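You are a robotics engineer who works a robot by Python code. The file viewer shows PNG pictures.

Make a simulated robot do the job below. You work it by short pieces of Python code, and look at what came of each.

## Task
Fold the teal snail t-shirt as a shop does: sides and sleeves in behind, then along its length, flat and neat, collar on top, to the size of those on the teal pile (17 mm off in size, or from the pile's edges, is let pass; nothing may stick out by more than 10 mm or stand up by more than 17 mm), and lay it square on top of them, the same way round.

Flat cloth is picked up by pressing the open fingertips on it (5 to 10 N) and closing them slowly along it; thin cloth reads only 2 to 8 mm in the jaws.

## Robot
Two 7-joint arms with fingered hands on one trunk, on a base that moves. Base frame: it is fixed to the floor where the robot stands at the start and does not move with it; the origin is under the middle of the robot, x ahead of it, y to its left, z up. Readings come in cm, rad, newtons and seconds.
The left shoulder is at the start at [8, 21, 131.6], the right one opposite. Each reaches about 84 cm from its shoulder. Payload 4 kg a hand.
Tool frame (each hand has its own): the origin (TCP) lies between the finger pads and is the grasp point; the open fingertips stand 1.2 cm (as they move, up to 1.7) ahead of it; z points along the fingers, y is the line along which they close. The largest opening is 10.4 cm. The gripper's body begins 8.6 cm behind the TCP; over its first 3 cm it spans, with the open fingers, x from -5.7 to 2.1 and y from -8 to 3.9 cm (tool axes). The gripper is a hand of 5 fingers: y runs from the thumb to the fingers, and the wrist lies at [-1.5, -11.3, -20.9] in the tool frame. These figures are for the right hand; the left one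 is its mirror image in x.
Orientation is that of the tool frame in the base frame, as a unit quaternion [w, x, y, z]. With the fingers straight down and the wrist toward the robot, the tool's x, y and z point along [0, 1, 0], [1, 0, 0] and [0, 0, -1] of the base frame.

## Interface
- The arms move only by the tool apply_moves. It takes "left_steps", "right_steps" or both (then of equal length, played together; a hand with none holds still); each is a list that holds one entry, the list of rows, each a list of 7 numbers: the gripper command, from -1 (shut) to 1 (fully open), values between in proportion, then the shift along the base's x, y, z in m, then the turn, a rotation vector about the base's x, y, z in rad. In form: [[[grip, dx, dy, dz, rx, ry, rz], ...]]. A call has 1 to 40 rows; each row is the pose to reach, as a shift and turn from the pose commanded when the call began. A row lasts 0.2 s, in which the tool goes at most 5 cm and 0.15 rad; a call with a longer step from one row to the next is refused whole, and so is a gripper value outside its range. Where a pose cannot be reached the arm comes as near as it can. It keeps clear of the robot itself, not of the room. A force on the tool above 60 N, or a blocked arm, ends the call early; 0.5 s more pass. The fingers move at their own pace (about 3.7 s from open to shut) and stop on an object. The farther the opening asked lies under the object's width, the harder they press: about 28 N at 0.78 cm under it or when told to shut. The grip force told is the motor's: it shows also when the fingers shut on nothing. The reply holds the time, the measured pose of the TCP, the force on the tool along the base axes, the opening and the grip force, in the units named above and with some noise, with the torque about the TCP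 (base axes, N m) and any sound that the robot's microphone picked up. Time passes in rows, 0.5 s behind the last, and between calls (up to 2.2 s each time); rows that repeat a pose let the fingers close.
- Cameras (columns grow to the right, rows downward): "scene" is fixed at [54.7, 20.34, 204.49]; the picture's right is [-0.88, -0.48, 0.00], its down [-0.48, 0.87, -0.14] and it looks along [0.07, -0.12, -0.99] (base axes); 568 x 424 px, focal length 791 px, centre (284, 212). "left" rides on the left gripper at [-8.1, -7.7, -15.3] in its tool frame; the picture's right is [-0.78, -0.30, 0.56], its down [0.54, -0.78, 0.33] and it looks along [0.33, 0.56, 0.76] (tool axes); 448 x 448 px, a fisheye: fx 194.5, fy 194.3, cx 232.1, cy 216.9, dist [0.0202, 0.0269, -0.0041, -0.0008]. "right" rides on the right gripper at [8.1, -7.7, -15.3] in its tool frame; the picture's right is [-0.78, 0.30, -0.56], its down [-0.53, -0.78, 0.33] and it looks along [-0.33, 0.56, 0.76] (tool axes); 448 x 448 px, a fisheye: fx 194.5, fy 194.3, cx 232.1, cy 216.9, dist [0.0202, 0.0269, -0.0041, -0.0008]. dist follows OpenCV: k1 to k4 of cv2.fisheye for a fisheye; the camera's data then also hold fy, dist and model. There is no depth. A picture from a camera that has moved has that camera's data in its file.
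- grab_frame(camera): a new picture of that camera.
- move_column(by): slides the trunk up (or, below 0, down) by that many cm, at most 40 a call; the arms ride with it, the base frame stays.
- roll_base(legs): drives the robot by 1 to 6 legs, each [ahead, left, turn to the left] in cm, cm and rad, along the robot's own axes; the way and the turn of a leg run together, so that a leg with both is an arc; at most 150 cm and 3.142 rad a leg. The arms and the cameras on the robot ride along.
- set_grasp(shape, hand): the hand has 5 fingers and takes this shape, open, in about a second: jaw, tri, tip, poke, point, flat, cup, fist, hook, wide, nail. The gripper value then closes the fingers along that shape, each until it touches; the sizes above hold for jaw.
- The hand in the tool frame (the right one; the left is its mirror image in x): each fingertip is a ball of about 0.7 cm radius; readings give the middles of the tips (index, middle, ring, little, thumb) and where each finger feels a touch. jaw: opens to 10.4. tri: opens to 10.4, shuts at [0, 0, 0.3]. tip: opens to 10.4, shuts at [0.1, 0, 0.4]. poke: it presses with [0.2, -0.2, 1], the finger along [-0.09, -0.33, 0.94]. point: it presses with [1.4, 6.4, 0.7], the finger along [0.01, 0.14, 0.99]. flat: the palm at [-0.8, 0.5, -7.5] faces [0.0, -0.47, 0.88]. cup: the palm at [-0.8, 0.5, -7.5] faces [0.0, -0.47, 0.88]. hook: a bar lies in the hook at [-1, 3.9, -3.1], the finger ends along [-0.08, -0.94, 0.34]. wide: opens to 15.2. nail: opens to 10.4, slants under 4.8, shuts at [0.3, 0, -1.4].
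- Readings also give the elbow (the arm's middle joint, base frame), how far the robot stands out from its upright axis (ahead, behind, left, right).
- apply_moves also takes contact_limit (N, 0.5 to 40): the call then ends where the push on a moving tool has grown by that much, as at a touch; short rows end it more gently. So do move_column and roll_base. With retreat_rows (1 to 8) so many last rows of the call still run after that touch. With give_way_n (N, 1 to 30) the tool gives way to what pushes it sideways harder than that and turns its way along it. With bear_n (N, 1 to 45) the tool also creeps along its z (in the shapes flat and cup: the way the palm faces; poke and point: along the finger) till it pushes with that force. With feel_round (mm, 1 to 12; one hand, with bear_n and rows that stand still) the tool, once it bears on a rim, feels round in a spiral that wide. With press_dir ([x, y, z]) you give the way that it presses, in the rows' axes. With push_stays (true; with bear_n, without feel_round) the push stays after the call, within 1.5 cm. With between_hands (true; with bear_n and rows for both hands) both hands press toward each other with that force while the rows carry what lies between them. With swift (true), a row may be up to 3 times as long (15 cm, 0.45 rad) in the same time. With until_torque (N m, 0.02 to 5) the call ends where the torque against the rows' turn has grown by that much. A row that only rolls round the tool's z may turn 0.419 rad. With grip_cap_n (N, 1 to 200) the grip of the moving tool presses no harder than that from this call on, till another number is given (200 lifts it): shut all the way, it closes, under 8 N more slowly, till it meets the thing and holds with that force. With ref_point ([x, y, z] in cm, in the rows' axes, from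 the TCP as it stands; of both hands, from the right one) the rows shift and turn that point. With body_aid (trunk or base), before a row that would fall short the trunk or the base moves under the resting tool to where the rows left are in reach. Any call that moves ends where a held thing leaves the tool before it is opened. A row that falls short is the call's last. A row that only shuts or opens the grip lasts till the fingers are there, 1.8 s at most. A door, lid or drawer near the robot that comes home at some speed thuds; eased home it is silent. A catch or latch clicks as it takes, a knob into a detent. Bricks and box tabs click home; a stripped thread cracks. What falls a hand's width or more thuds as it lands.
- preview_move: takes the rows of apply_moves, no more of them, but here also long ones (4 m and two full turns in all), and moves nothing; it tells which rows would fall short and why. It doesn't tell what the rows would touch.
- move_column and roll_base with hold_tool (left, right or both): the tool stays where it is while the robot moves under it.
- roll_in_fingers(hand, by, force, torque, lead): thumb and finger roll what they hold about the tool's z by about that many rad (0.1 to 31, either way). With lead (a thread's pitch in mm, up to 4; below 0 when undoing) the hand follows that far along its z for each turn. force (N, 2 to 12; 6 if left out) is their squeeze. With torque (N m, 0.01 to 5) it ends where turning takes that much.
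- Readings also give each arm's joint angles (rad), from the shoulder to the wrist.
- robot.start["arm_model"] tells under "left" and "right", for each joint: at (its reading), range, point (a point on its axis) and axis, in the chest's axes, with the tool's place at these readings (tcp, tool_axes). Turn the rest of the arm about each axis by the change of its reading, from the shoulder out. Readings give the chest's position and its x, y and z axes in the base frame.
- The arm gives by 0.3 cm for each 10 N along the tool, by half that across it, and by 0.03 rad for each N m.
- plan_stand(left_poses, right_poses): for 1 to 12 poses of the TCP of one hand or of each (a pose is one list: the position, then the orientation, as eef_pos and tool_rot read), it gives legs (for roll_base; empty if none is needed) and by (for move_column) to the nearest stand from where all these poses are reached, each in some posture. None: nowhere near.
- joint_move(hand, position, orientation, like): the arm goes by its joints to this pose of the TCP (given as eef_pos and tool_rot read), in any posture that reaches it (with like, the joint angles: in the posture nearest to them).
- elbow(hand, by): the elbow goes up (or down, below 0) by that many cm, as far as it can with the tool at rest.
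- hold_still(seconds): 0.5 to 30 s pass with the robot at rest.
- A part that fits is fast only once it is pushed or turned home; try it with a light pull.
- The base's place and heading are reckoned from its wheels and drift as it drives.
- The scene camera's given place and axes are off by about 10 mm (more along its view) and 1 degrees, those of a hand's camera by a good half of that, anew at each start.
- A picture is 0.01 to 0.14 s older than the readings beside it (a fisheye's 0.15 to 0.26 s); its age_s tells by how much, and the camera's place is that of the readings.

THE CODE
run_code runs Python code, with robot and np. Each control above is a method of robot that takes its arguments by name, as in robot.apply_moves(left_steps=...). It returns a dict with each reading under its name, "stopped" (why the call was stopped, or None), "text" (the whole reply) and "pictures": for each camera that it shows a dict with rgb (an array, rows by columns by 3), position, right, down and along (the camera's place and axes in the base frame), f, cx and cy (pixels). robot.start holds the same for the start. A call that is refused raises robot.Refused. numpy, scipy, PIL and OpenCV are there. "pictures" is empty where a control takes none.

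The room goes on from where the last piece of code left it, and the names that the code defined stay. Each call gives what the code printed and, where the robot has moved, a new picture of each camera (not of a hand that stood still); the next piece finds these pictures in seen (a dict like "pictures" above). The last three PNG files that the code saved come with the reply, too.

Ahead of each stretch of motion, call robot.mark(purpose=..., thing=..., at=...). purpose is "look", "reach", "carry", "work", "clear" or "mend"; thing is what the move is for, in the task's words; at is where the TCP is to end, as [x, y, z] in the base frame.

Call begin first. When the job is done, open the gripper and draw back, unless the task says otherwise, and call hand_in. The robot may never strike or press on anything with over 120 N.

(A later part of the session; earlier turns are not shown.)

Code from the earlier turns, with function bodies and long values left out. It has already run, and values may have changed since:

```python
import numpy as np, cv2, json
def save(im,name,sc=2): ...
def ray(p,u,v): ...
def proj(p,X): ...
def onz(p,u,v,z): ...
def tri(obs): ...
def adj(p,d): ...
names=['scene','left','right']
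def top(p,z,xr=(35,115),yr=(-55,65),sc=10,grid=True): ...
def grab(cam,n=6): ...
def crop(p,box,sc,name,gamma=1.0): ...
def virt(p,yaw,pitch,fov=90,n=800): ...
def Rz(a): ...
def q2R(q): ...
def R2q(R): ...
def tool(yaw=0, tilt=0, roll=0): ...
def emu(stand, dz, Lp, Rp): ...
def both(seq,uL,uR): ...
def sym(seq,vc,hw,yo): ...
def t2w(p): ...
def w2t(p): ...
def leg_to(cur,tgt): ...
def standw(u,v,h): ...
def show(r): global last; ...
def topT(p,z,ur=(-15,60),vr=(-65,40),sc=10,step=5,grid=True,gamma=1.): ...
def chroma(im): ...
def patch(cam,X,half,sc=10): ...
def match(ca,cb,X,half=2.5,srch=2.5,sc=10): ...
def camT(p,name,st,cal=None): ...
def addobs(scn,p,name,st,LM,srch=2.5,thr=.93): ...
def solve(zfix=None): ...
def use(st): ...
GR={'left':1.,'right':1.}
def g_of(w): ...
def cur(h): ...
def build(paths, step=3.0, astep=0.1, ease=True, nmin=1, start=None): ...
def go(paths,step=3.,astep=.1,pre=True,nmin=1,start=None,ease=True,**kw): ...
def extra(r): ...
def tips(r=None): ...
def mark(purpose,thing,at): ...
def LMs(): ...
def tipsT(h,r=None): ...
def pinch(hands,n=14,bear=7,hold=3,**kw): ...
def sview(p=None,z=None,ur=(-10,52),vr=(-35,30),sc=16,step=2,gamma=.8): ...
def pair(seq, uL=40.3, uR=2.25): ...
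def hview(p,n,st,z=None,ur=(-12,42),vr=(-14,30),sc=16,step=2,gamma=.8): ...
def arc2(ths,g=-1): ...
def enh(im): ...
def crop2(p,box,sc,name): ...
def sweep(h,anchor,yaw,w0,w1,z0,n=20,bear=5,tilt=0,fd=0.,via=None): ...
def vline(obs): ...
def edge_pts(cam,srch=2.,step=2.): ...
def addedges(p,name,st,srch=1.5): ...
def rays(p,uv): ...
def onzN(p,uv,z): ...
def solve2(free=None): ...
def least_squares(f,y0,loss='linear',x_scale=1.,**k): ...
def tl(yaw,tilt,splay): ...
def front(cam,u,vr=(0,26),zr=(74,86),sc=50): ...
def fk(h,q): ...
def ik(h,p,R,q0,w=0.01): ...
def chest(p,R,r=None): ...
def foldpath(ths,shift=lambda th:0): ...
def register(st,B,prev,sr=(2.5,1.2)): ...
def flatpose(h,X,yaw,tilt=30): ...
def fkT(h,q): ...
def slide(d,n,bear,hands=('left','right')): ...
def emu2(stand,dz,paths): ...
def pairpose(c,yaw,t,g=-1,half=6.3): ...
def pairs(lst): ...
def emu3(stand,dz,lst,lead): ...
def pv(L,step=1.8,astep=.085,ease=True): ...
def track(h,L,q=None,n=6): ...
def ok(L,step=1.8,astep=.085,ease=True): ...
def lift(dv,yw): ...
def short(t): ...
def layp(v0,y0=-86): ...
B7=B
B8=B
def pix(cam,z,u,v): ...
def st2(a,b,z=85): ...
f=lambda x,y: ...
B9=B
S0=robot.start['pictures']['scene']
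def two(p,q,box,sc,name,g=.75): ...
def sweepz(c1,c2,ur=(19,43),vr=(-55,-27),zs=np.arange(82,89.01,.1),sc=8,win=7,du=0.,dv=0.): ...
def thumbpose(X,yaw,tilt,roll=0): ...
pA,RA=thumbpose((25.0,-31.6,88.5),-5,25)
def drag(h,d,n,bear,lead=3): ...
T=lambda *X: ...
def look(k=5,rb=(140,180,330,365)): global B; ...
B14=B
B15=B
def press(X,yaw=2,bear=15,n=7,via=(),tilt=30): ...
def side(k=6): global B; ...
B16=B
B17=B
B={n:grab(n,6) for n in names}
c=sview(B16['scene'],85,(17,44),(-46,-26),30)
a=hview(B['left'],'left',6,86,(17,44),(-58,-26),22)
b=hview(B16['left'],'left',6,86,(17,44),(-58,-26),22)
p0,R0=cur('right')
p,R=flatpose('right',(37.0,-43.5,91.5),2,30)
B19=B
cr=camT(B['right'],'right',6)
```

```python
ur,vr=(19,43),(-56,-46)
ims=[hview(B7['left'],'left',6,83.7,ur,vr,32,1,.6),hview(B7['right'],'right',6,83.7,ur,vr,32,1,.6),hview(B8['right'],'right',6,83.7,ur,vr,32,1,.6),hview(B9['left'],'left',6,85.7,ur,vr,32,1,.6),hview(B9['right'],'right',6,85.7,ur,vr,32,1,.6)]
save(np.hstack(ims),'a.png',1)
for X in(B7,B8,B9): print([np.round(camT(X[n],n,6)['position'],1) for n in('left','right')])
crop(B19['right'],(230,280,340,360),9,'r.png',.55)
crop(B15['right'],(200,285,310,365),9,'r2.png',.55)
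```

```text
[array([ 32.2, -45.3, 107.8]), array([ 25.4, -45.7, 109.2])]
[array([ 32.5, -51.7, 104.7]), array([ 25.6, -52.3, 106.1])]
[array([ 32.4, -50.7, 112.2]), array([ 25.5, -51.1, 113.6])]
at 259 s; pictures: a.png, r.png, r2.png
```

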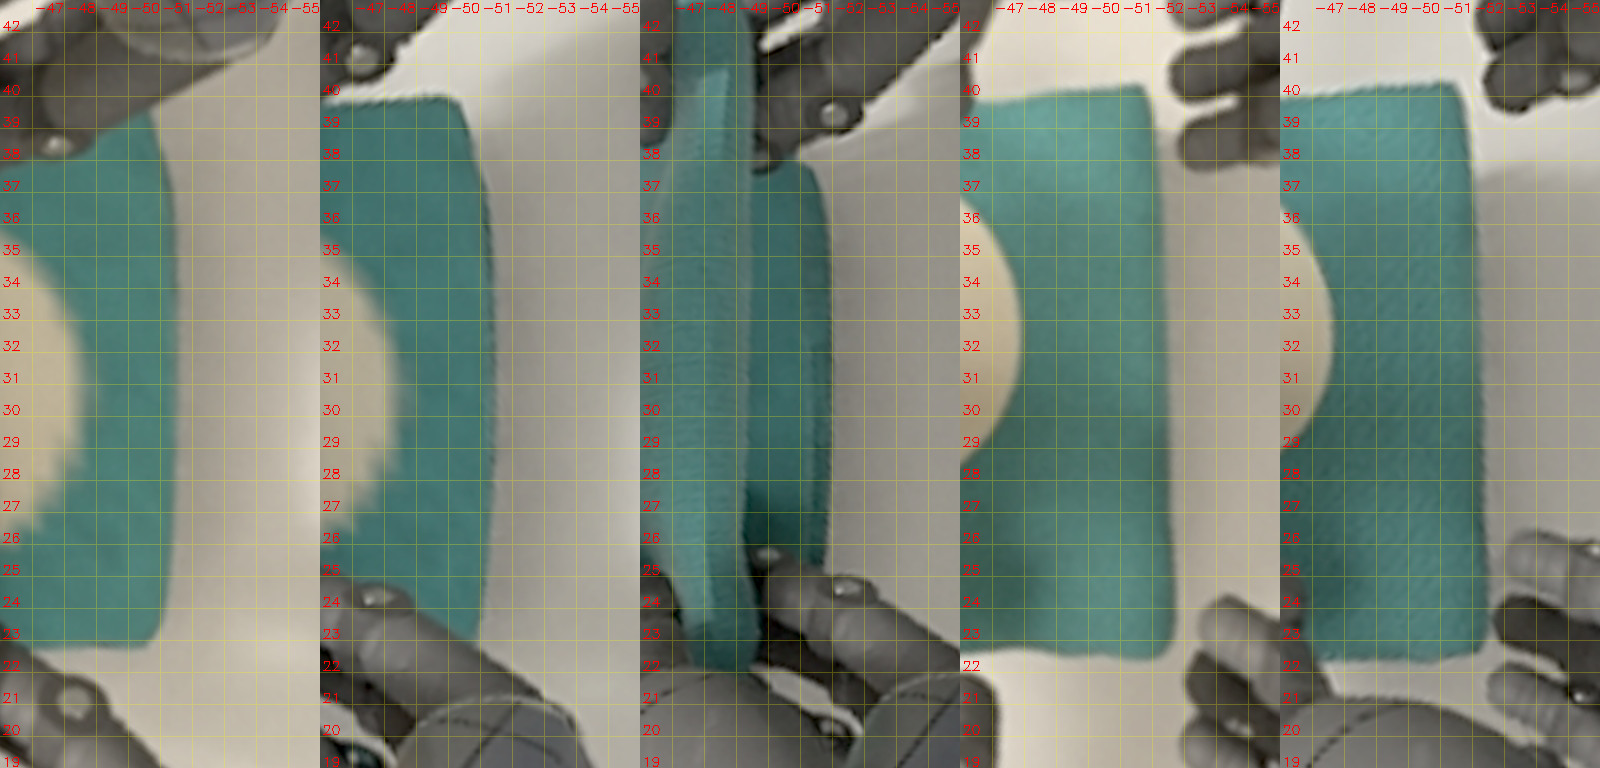

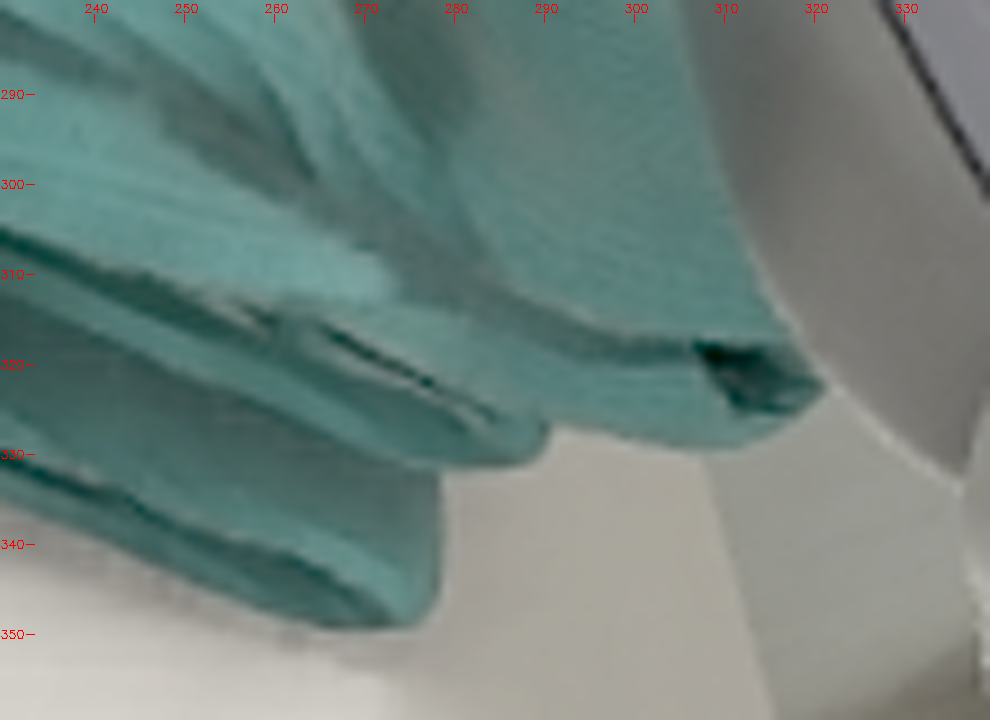

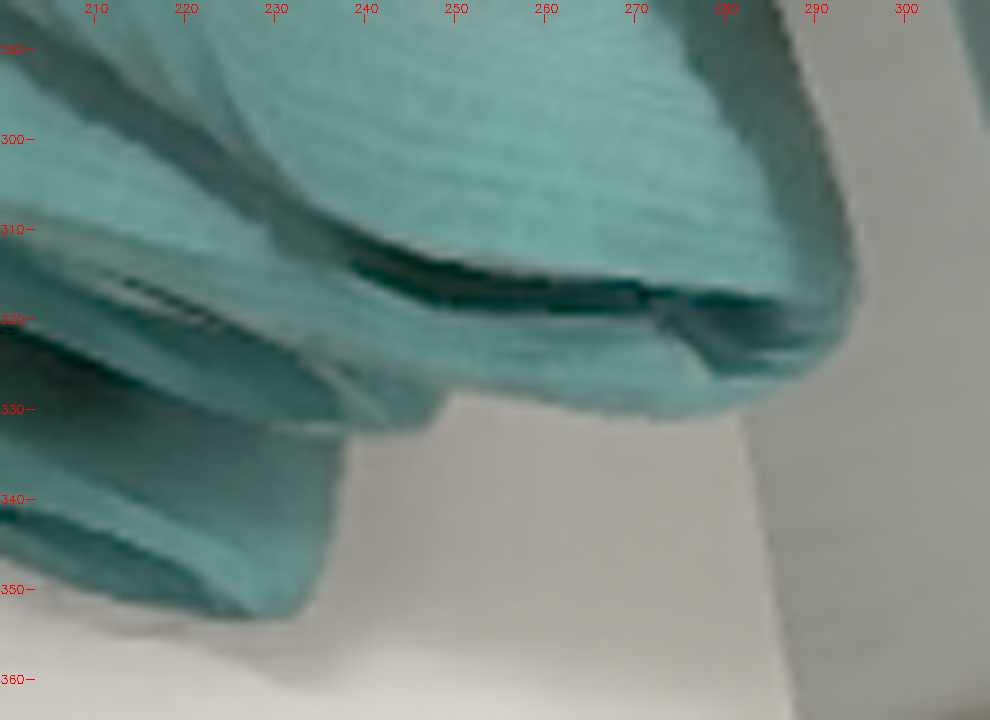

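```python
r=press((39.3,-44.6,86.7),via=[(38.8,-44.4,89.2)],bear=9,n=6,tilt=21)
r=press((39.5,-34.4,86.7),via=[(39.3,-44.2,88.2),(39.4,-39.5,89.6),(39.5,-34.8,88.6)],bear=9,n=6,tilt=21)
side()
```

```text
t 260.6 stopped: None base [41.13, -7.6, -0.625] chest z 119.58
left [ 38.01  -7.98 101.02] open 10.38 grip 0.1 F [0.0, -3.7, -1.2] elbow [ 15.   9. 103.]
right [ 30.21 -43.81  81.03] open 0.0 grip 0.1 F [-2.6, 0.8, 0.9] elbow [-10. -62. 110.]
  > right joints allow a turn about the tool's z of: [2.269, -1.745]
t 262.3 stopped: None base [41.13, -7.6, -0.625] chest z 119.58
left [ 38.01  -7.96 101.02] open 10.38 grip 0.2 F [0.1, -3.6, -1.4] elbow [ 15.   9. 103.]
right [ 30.08 -43.86  79.9 ] open 9.6 grip 0.0 F [-1.4, 0.3, 5.5] elbow [-10. -61. 109.]
  > right joints allow a turn about the tool's z of: [2.269, -1.745]
[[38.1, -42.3, 85.8], [39.2, -44.6, 85.7], [38.4, -46.8, 85.7], [36.0, -49.1, 86.2], [33.4, -39.6, 86.2]]
t 265.6 stopped: None base [41.13, -7.6, -0.625] chest z 119.6
left [ 38.01  -7.97 101.02] open 10.38 grip 0.0 F [0.0, -3.7, -1.2] elbow [ 15.   9. 103.]
right [ 30.27 -33.58  80.84] open 0.0 grip 0.0 F [-1.4, 0.1, 1.1] elbow [ -6. -57. 109.]
  > right joints allow a turn about the tool's z of: [1.92, -1.92]
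t 267.3 stopped: None base [41.13, -7.6, -0.625] chest z 119.6
left [ 38.01  -7.96 101.01] open 10.38 grip 0.1 F [0.1, -3.7, -1.3] elbow [ 15.   9. 103.]
right [ 30.14 -33.59  79.81] open 0.0 grip 0.2 F [-2.0, 0.0, 4.7] elbow [ -6. -56. 108.]
  > right joints allow a turn about the tool's z of: [1.92, -1.92]
[[38.2, -32.2, 85.6], [39.5, -34.4, 85.5], [38.6, -36.7, 85.7], [36.1, -38.9, 85.9], [33.5, -29.4, 86.2]]
[ 16.6 -25.7  91.6]
at 268 s; pictures: scene, right, r.png, a.png, l.png
```

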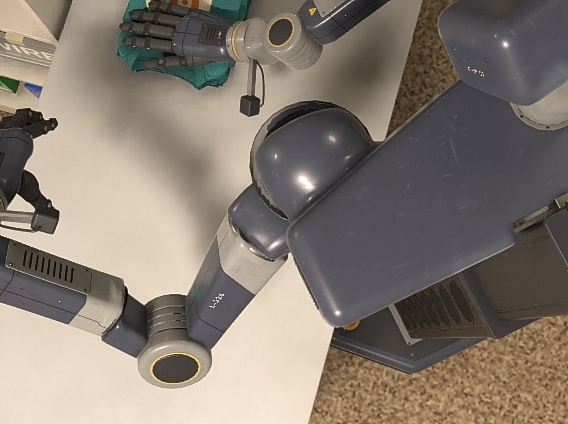

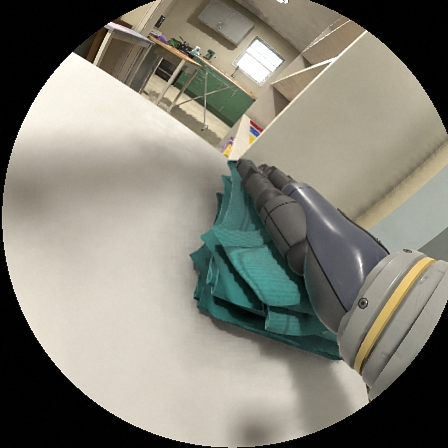

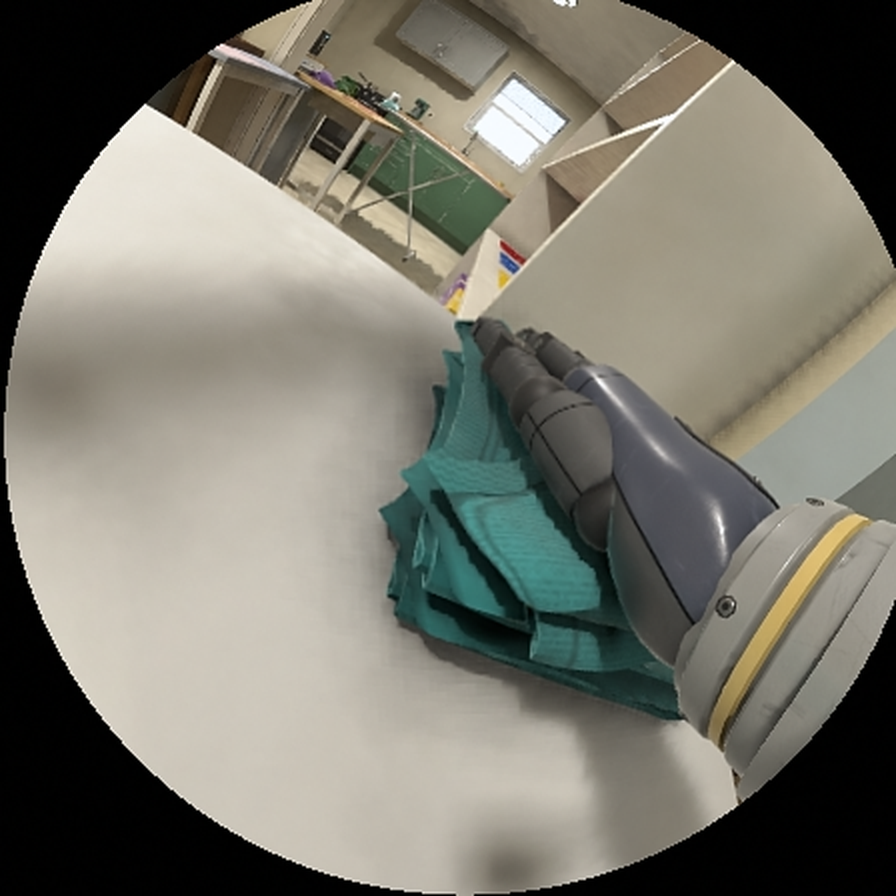

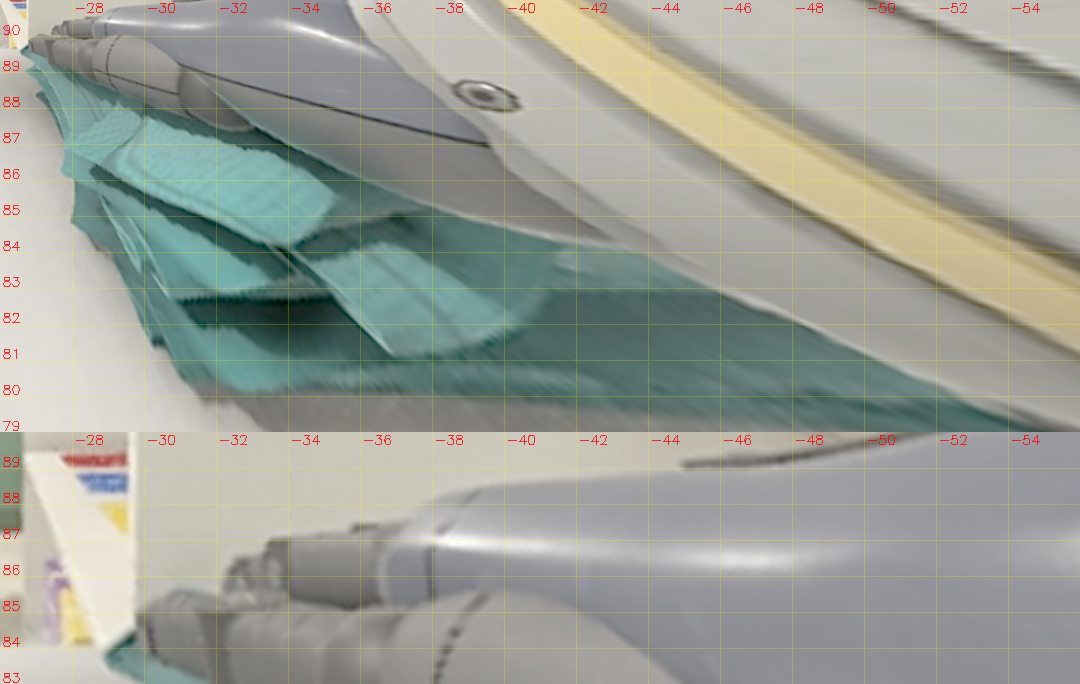

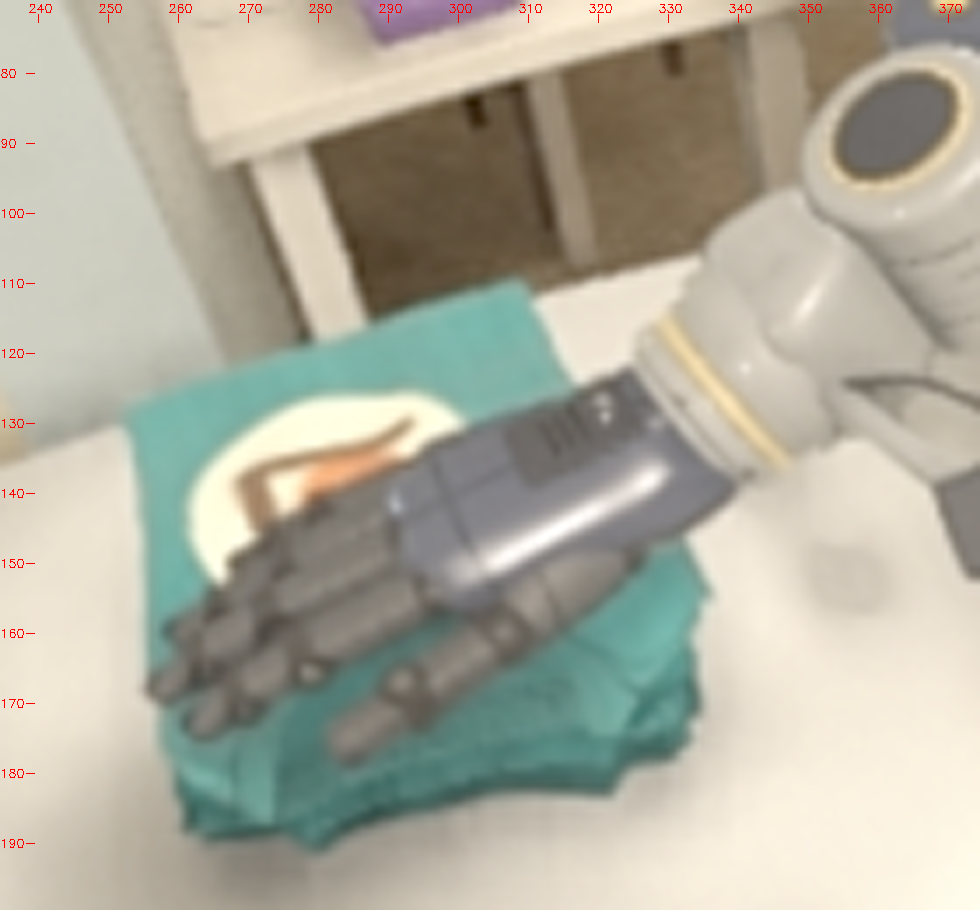

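```python
p0,R0=cur('right')
mark('reach','teal snail t-shirt (peeping hem corner)',T(18.4,-34.6,84.4))
r=go({'right':[(p0+[0,0,2.2],R0,1),(p0+[-2.5,-.6,7.5],tool(-1,23),1),(T(17.4,-35.2,88.2),RA,1)]},step=1.3)
B={n:grab(n,8) for n in names};B20=B
r=robot.set_grasp(shape='jaw',hand='right');show(r);GR['right']=1
cr=camT(B['right'],'right',6);print(cr['position'])
save(np.hstack([sview(B19['scene'],85,(17,44),(-46,-26),30),sview(B['scene'],85,(17,44),(-46,-26),30)]),'b.png',1)
crop(B['right'],(110,130,330,330),5,'r.png',.65)
save(np.hstack([hview(X['left'],'left',6,86,(17,44),(-58,-26),22) for X in(B19,B)]),'a.png',1)
```

```text
t 270.6 stopped: None base [41.13, -7.6, -0.625] chest z 119.56
left [ 38.01  -7.96 101.02] open 10.38 grip 0.1 F [0.8, -3.4, -1.7] elbow [ 15.   9. 103.]
right [ 22.64 -35.62  90.8 ] open 9.6 grip 0.1 F [-1.4, 1.4, -0.2] elbow [ -9. -62. 112.]
  > right joints allow a turn about the tool's z of: [2.094, -2.793]
t 271.5 stopped: None base [41.13, -7.6, -0.625] chest z 119.56
left [ 38.01  -7.97 101.02] open 10.38 grip 0.1 F [0.7, -3.3, -1.5] elbow [ 15.   9. 103.]
right [ 22.67 -35.63  90.81] open 9.78 grip 0.1 F [-1.4, 1.3, -0.2] elbow [ -9. -62. 112.]
[  9.43270273 -26.26050314 101.8596897 ]
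at 272 s; pictures: scene, right, b.png, r.png, a.png
```

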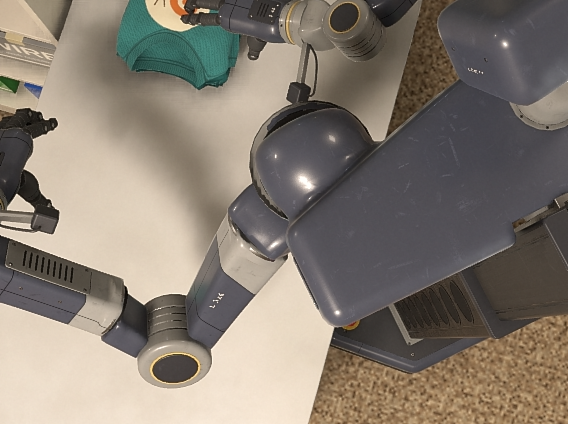

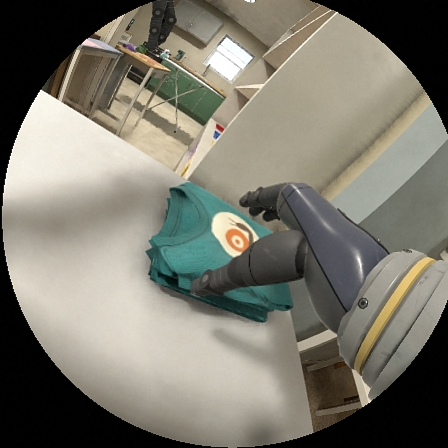

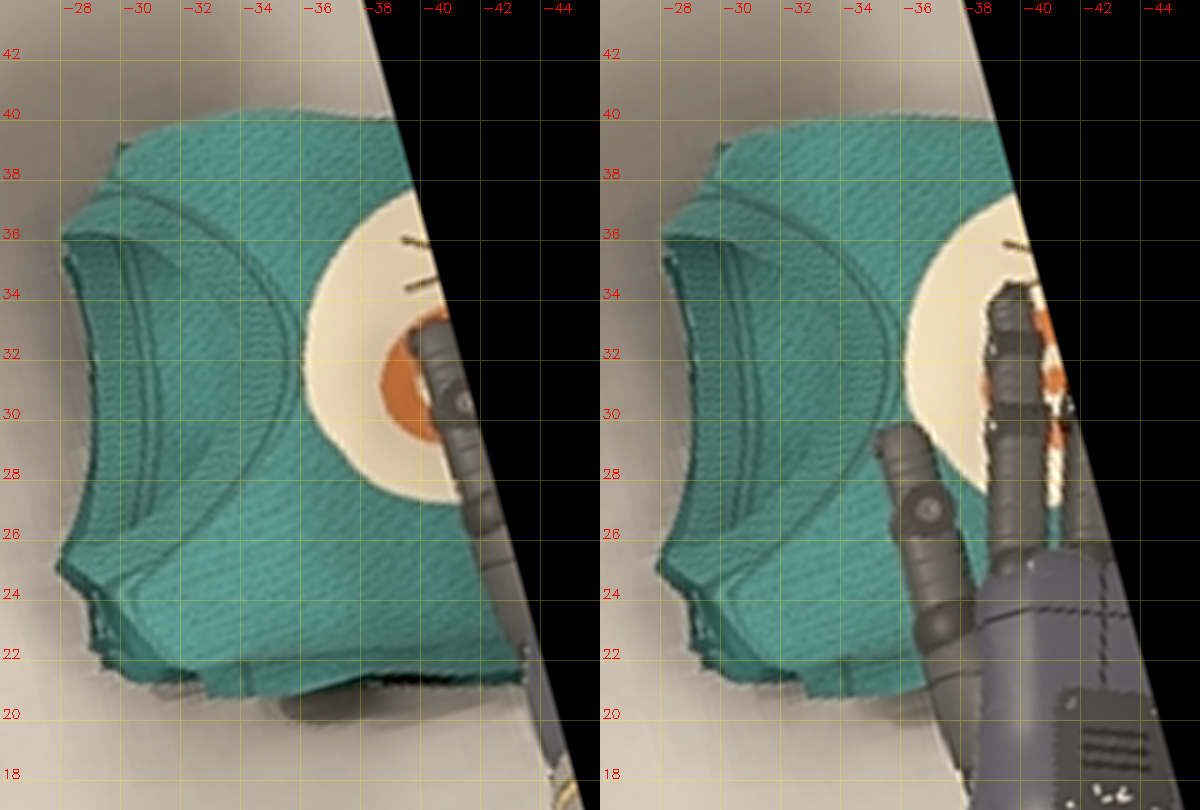

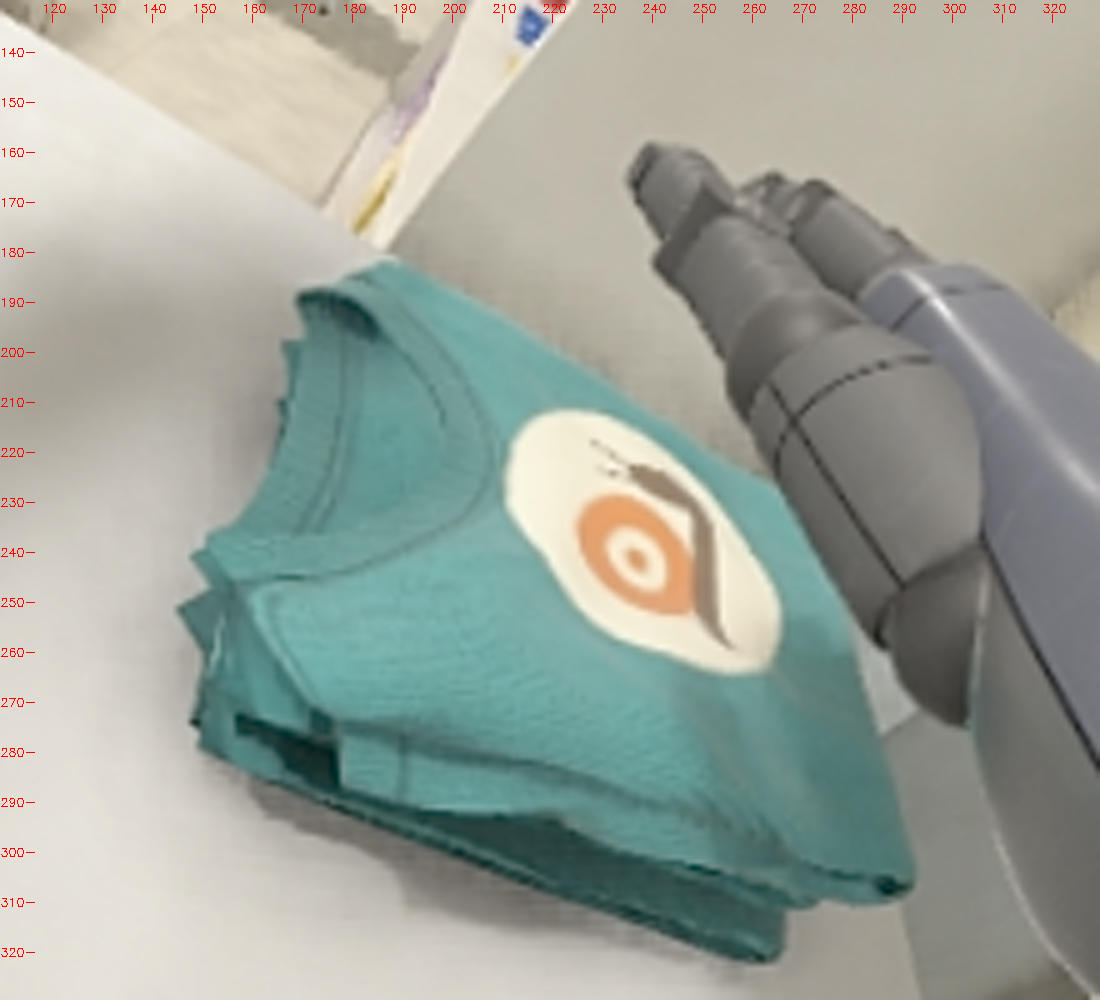

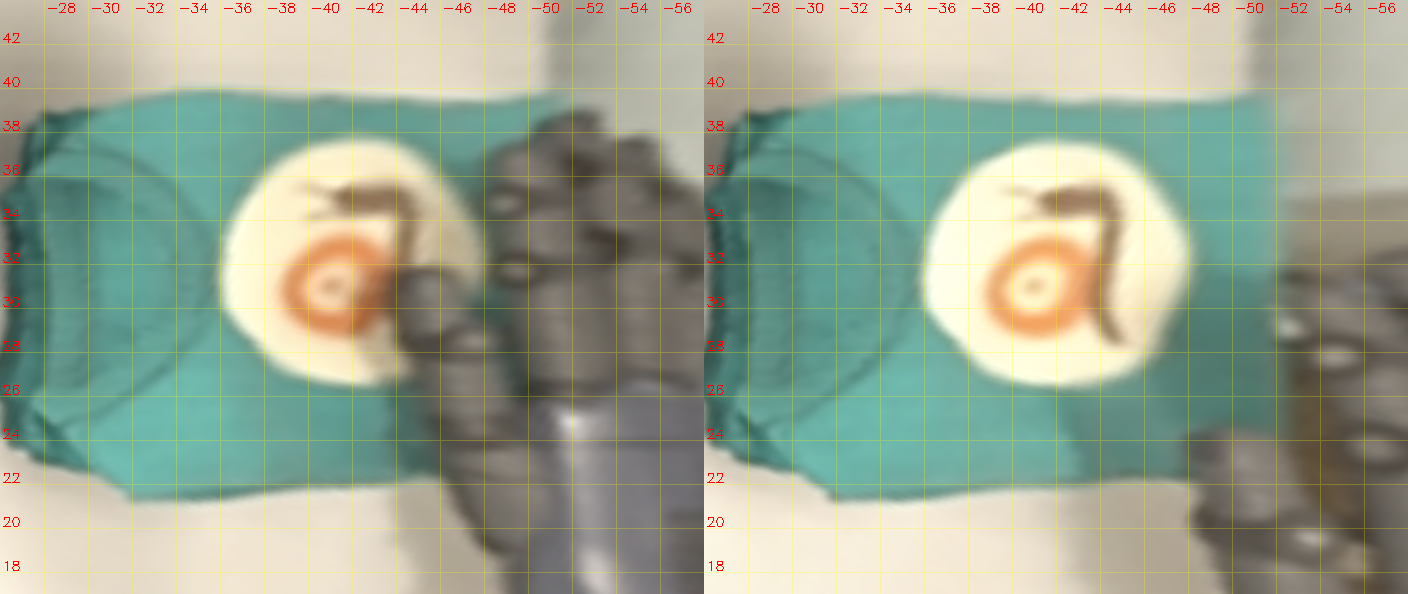

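```python
mark('work','teal snail t-shirt (tuck the hem corner in)',T(21.7,-35.1,84.75))
r=go({'right':[(T(18.2,-35.1,85.6),RA,1),(T(19.6,-35.1,84.5),RA,1),(T(20.8,-35.1,84.55),RA,1),(T(21.7,-35.1,84.75),RA,1)]},step=.5,contact_limit=6)
print(np.round(tipsT('right'),2).tolist())
mark('clear','teal snail t-shirt',T(15.5,-37,87))
r=go({'right':[(T(19.8,-35.1,84.8),RA,1),(T(17.3,-36.0,85.6),RA,1),(T(14.5,-39,87),RA,1)]},step=.9)
B={n:grab(n,8) for n in names};B21=B
cr=camT(B['right'],'right',6);print(cr['position'])
save(np.hstack([sview(B20['scene'],85,(17,44),(-46,-26),30),sview(B['scene'],85,(17,44),(-46,-26),30)]),'b.png',1)
crop(B['right'],(100,120,300,320),5,'r.png',.65)
save(np.vstack([front(cr,22.4,(-56,-26),(79,91),36),front(cr,39.0,(-56,-26),(83,90),36)]),'a.png',1)
```

```text
t 275.2 stopped: None base [41.13, -7.6, -0.625] chest z 119.58
left [ 38.01  -7.97 101.02] open 10.38 grip 0.1 F [-0.5, -0.7, 0.4] elbow [ 15.   9. 103.]
right [ 27.04 -35.57  87.44] open 9.69 grip 0.0 F [-3.1, -0.3, 0.0] elbow [ -8. -60. 111.]
  > right joints allow a turn about the tool's z of: [2.443, -6.109]
[[32.49, -35.33, 89.59], [32.48, -37.17, 89.47], [32.23, -38.89, 89.95], [30.93, -40.21, 91.49], [21.84, -35.06, 84.79]]
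t 278.2 stopped: None base [41.13, -7.6, -0.625] chest z 119.59
left [ 38.    -7.98 101.02] open 10.38 grip 0.0 F [-0.3, -0.7, 0.3] elbow [ 15.   9. 103.]
right [ 19.8  -39.47  89.75] open 9.69 grip 0.0 F [-1.6, 2.2, -0.4] elbow [-13. -65. 112.]
  > right joints allow a turn about the tool's z of: [2.094, -3.316]
[  6.61588804 -29.92285948 100.65568679]
at 280 s; pictures: scene, right, b.png, r.png, a.png
```

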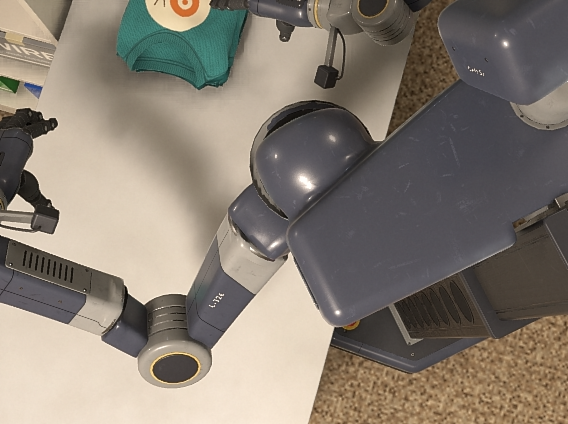

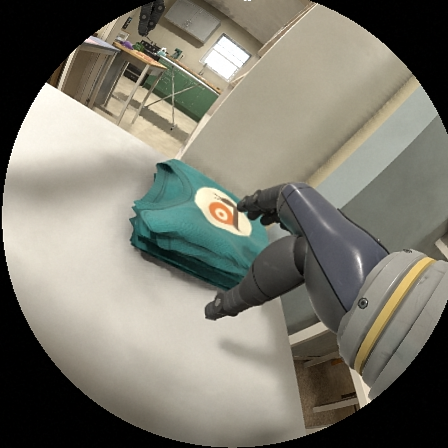

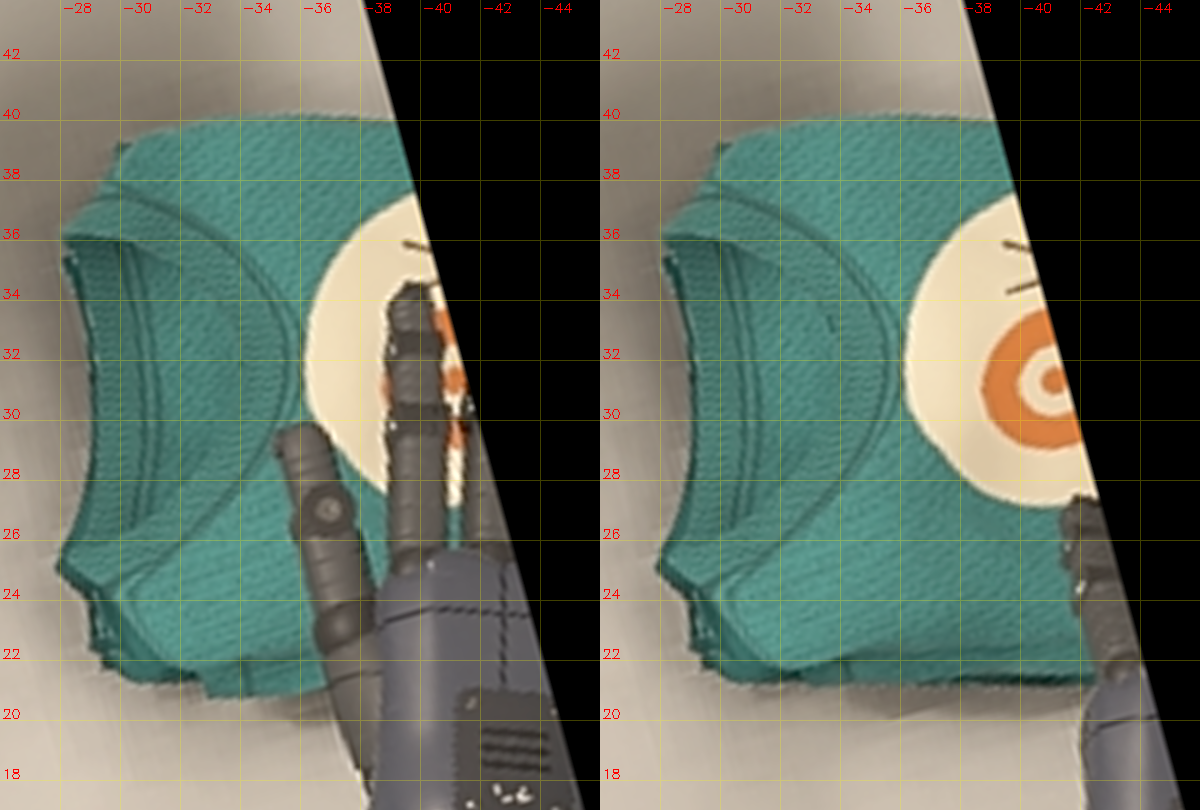

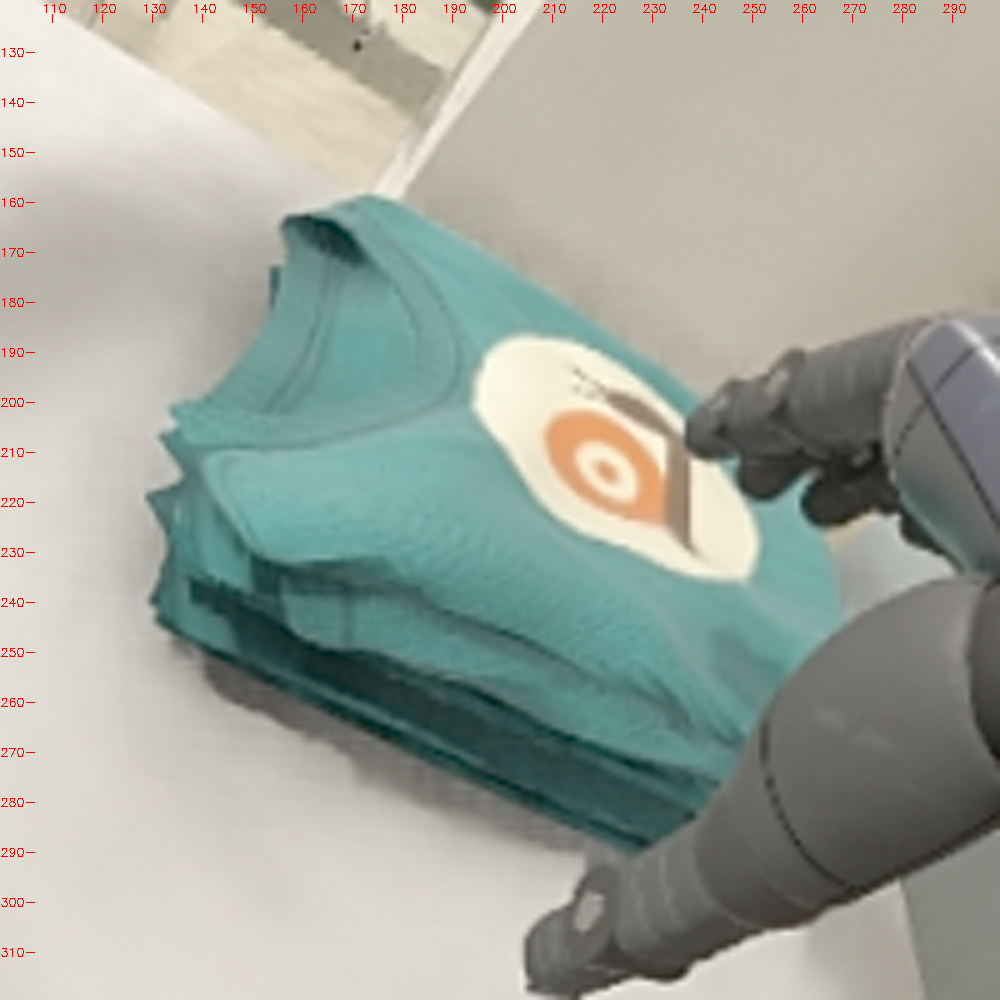

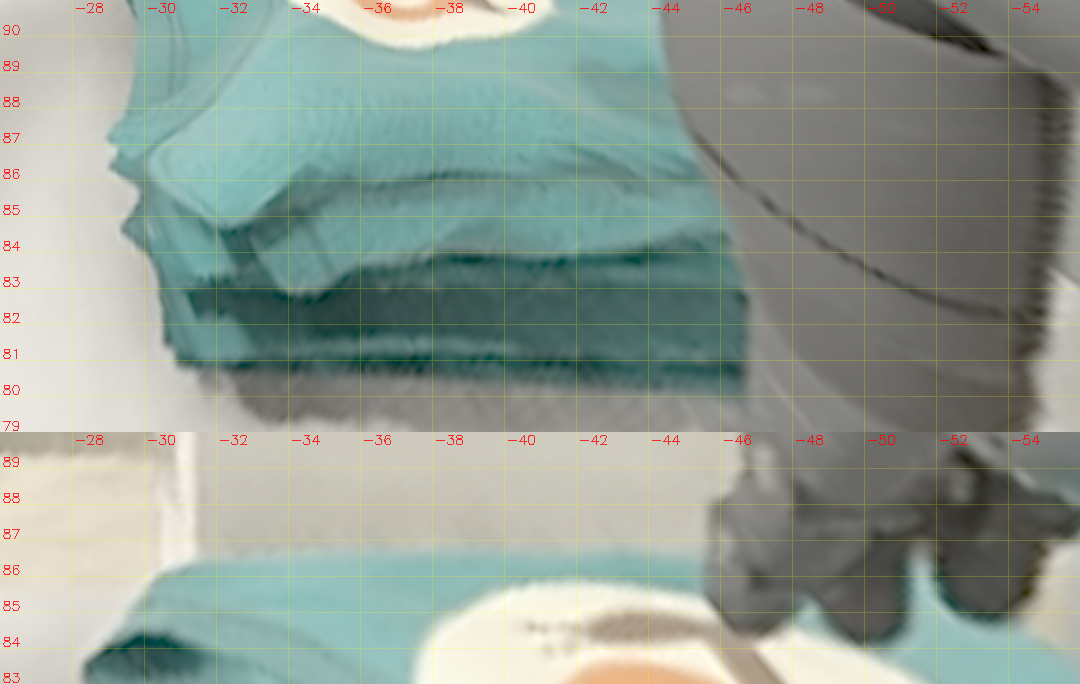

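```python
pL=(13,-50,89.3)
mark('clear','teal snail t-shirt',pL)
r=go({'right':[((15.5,-44.5,90.2),tool(-3,44),1),(pL,tool(0,64),1)]},step=1.6,astep=.08)
B={n:grab(n,10) for n in names};B22=B
cr=camT(B['right'],'right',6);print(cr['position'])
save(B['right']['rgb'],'r.png',2)
save(np.vstack([front(cr,23.0,(-56,-26),(79,90),40),front(cr,39.0,(-56,-26),(83,90),40)]),'a.png',1)
save(np.hstack([sview(S0,83.6,(17,44),(-46,-26),30),sview(B['scene'],85.3,(17,44),(-46,-26),30)]),'b.png',1)
```

```text
t 282.9 stopped: None base [41.13, -7.6, -0.625] chest z 119.59
left [ 38.01  -7.98 101.02] open 10.38 grip 0.0 F [1.2, -1.1, -0.7] elbow [ 15.   9. 103.]
right [ 13.01 -50.02  89.24] open 9.69 grip 0.0 F [-4.3, -0.8, 0.8] elbow [-28. -68. 107.]
  > right joints allow a turn about the tool's z of: [3.84, -2.443]
[ -4.70732466 -41.73476869  88.92313411]
at 285 s; pictures: scene, right, r.png, a.png, b.png
```

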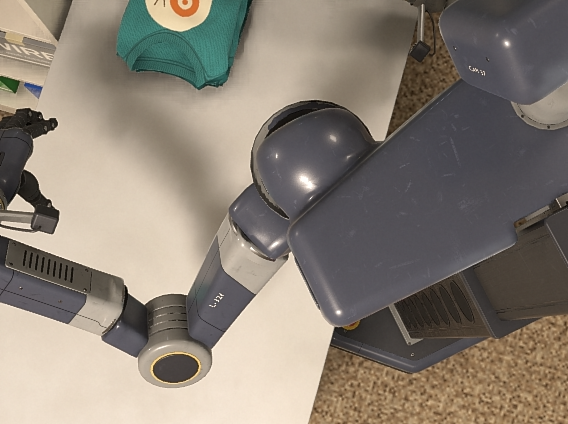

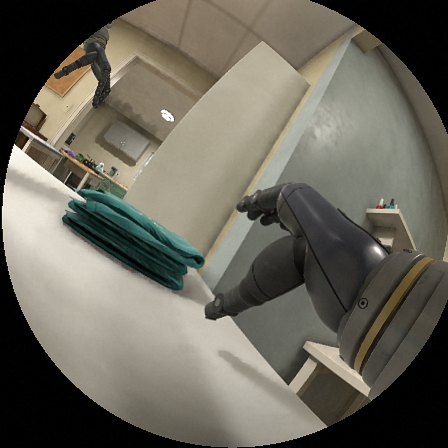

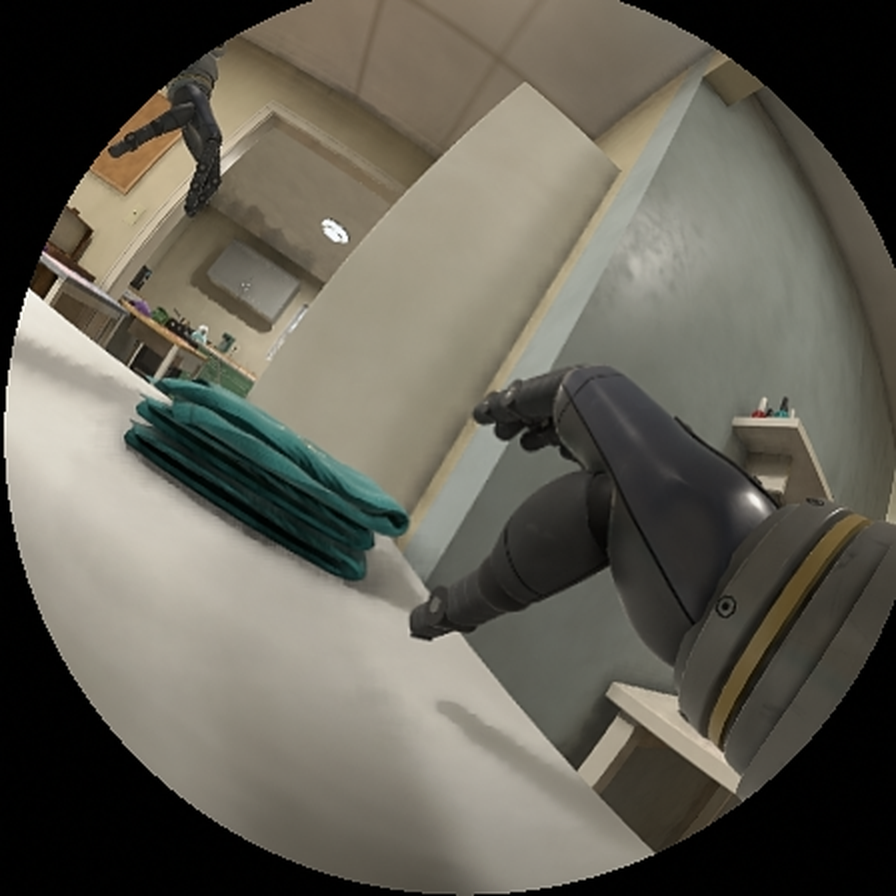

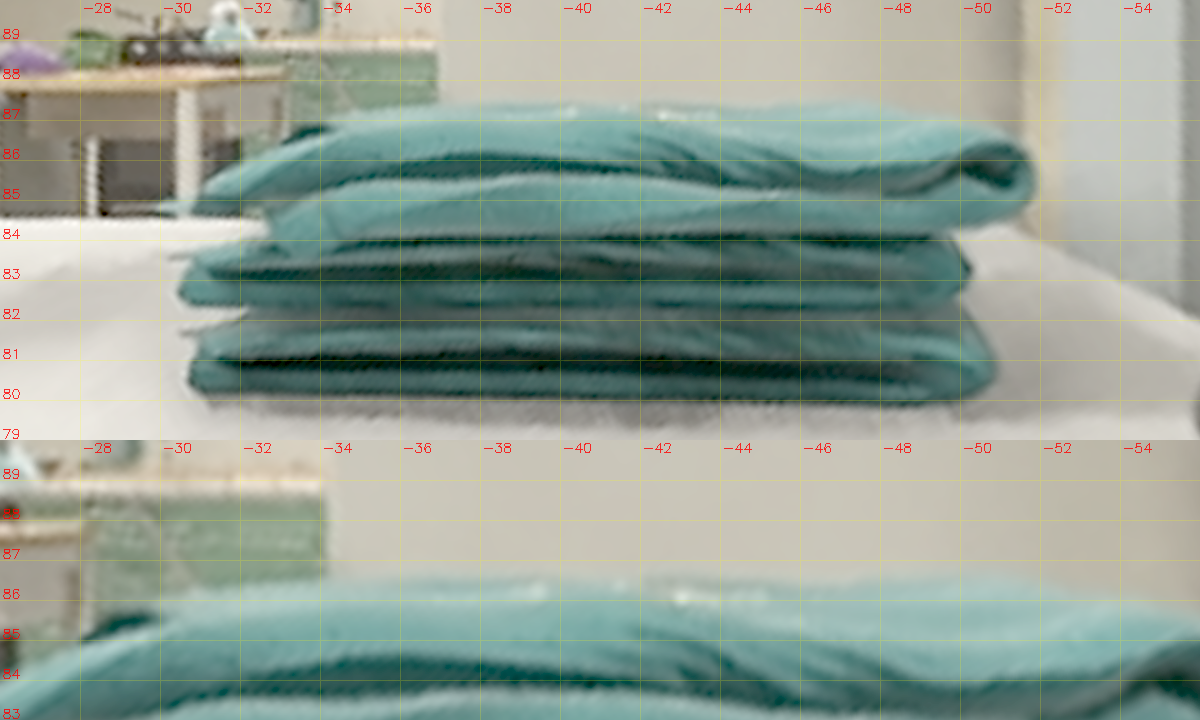

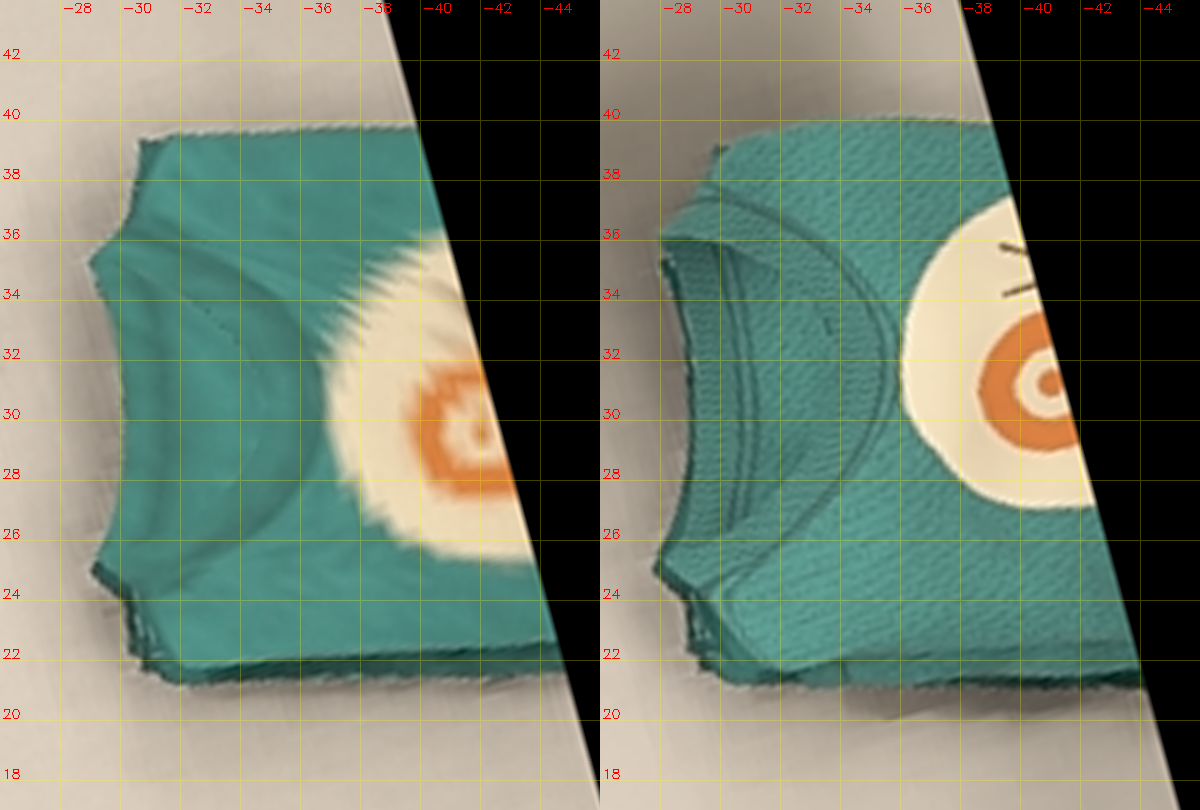

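```python
pE=(6,-47,100)
mark('clear','teal snail t-shirt',pE)
r=go({'right':[(pE,tool(0,48),1)]},step=2.0,astep=.08)
B={n:grab(n,8) for n in names}
save(B['scene']['rgb'],'s.png',2)
crop(B['right'],(60,170,260,350),5,'r.png',.7)
crop(B['left'],(240,95,350,200),9,'l.png',.8)
d=np.abs(B['scene']['rgb'][0:95,105:255].astype(float)-B22['scene']['rgb'][0:95,105:255]).mean();print('change',d)
```

```text
t 287.8 stopped: None base [41.13, -7.6, -0.625] chest z 119.5
left [ 38.    -7.99 101.02] open 10.38 grip 0.0 F [1.2, -2.8, 0.3] elbow [ 15.   9. 103.]
right [  6.   -46.96 100.04] open 9.69 grip 0.0 F [-3.2, -0.5, 1.2] elbow [-35. -70. 117.]
  > right joints allow a turn about the tool's z of: [1.396, -0.698]
change 1.6436959064327485
at 290 s; pictures: scene, right, s.png, r.png, l.png
```

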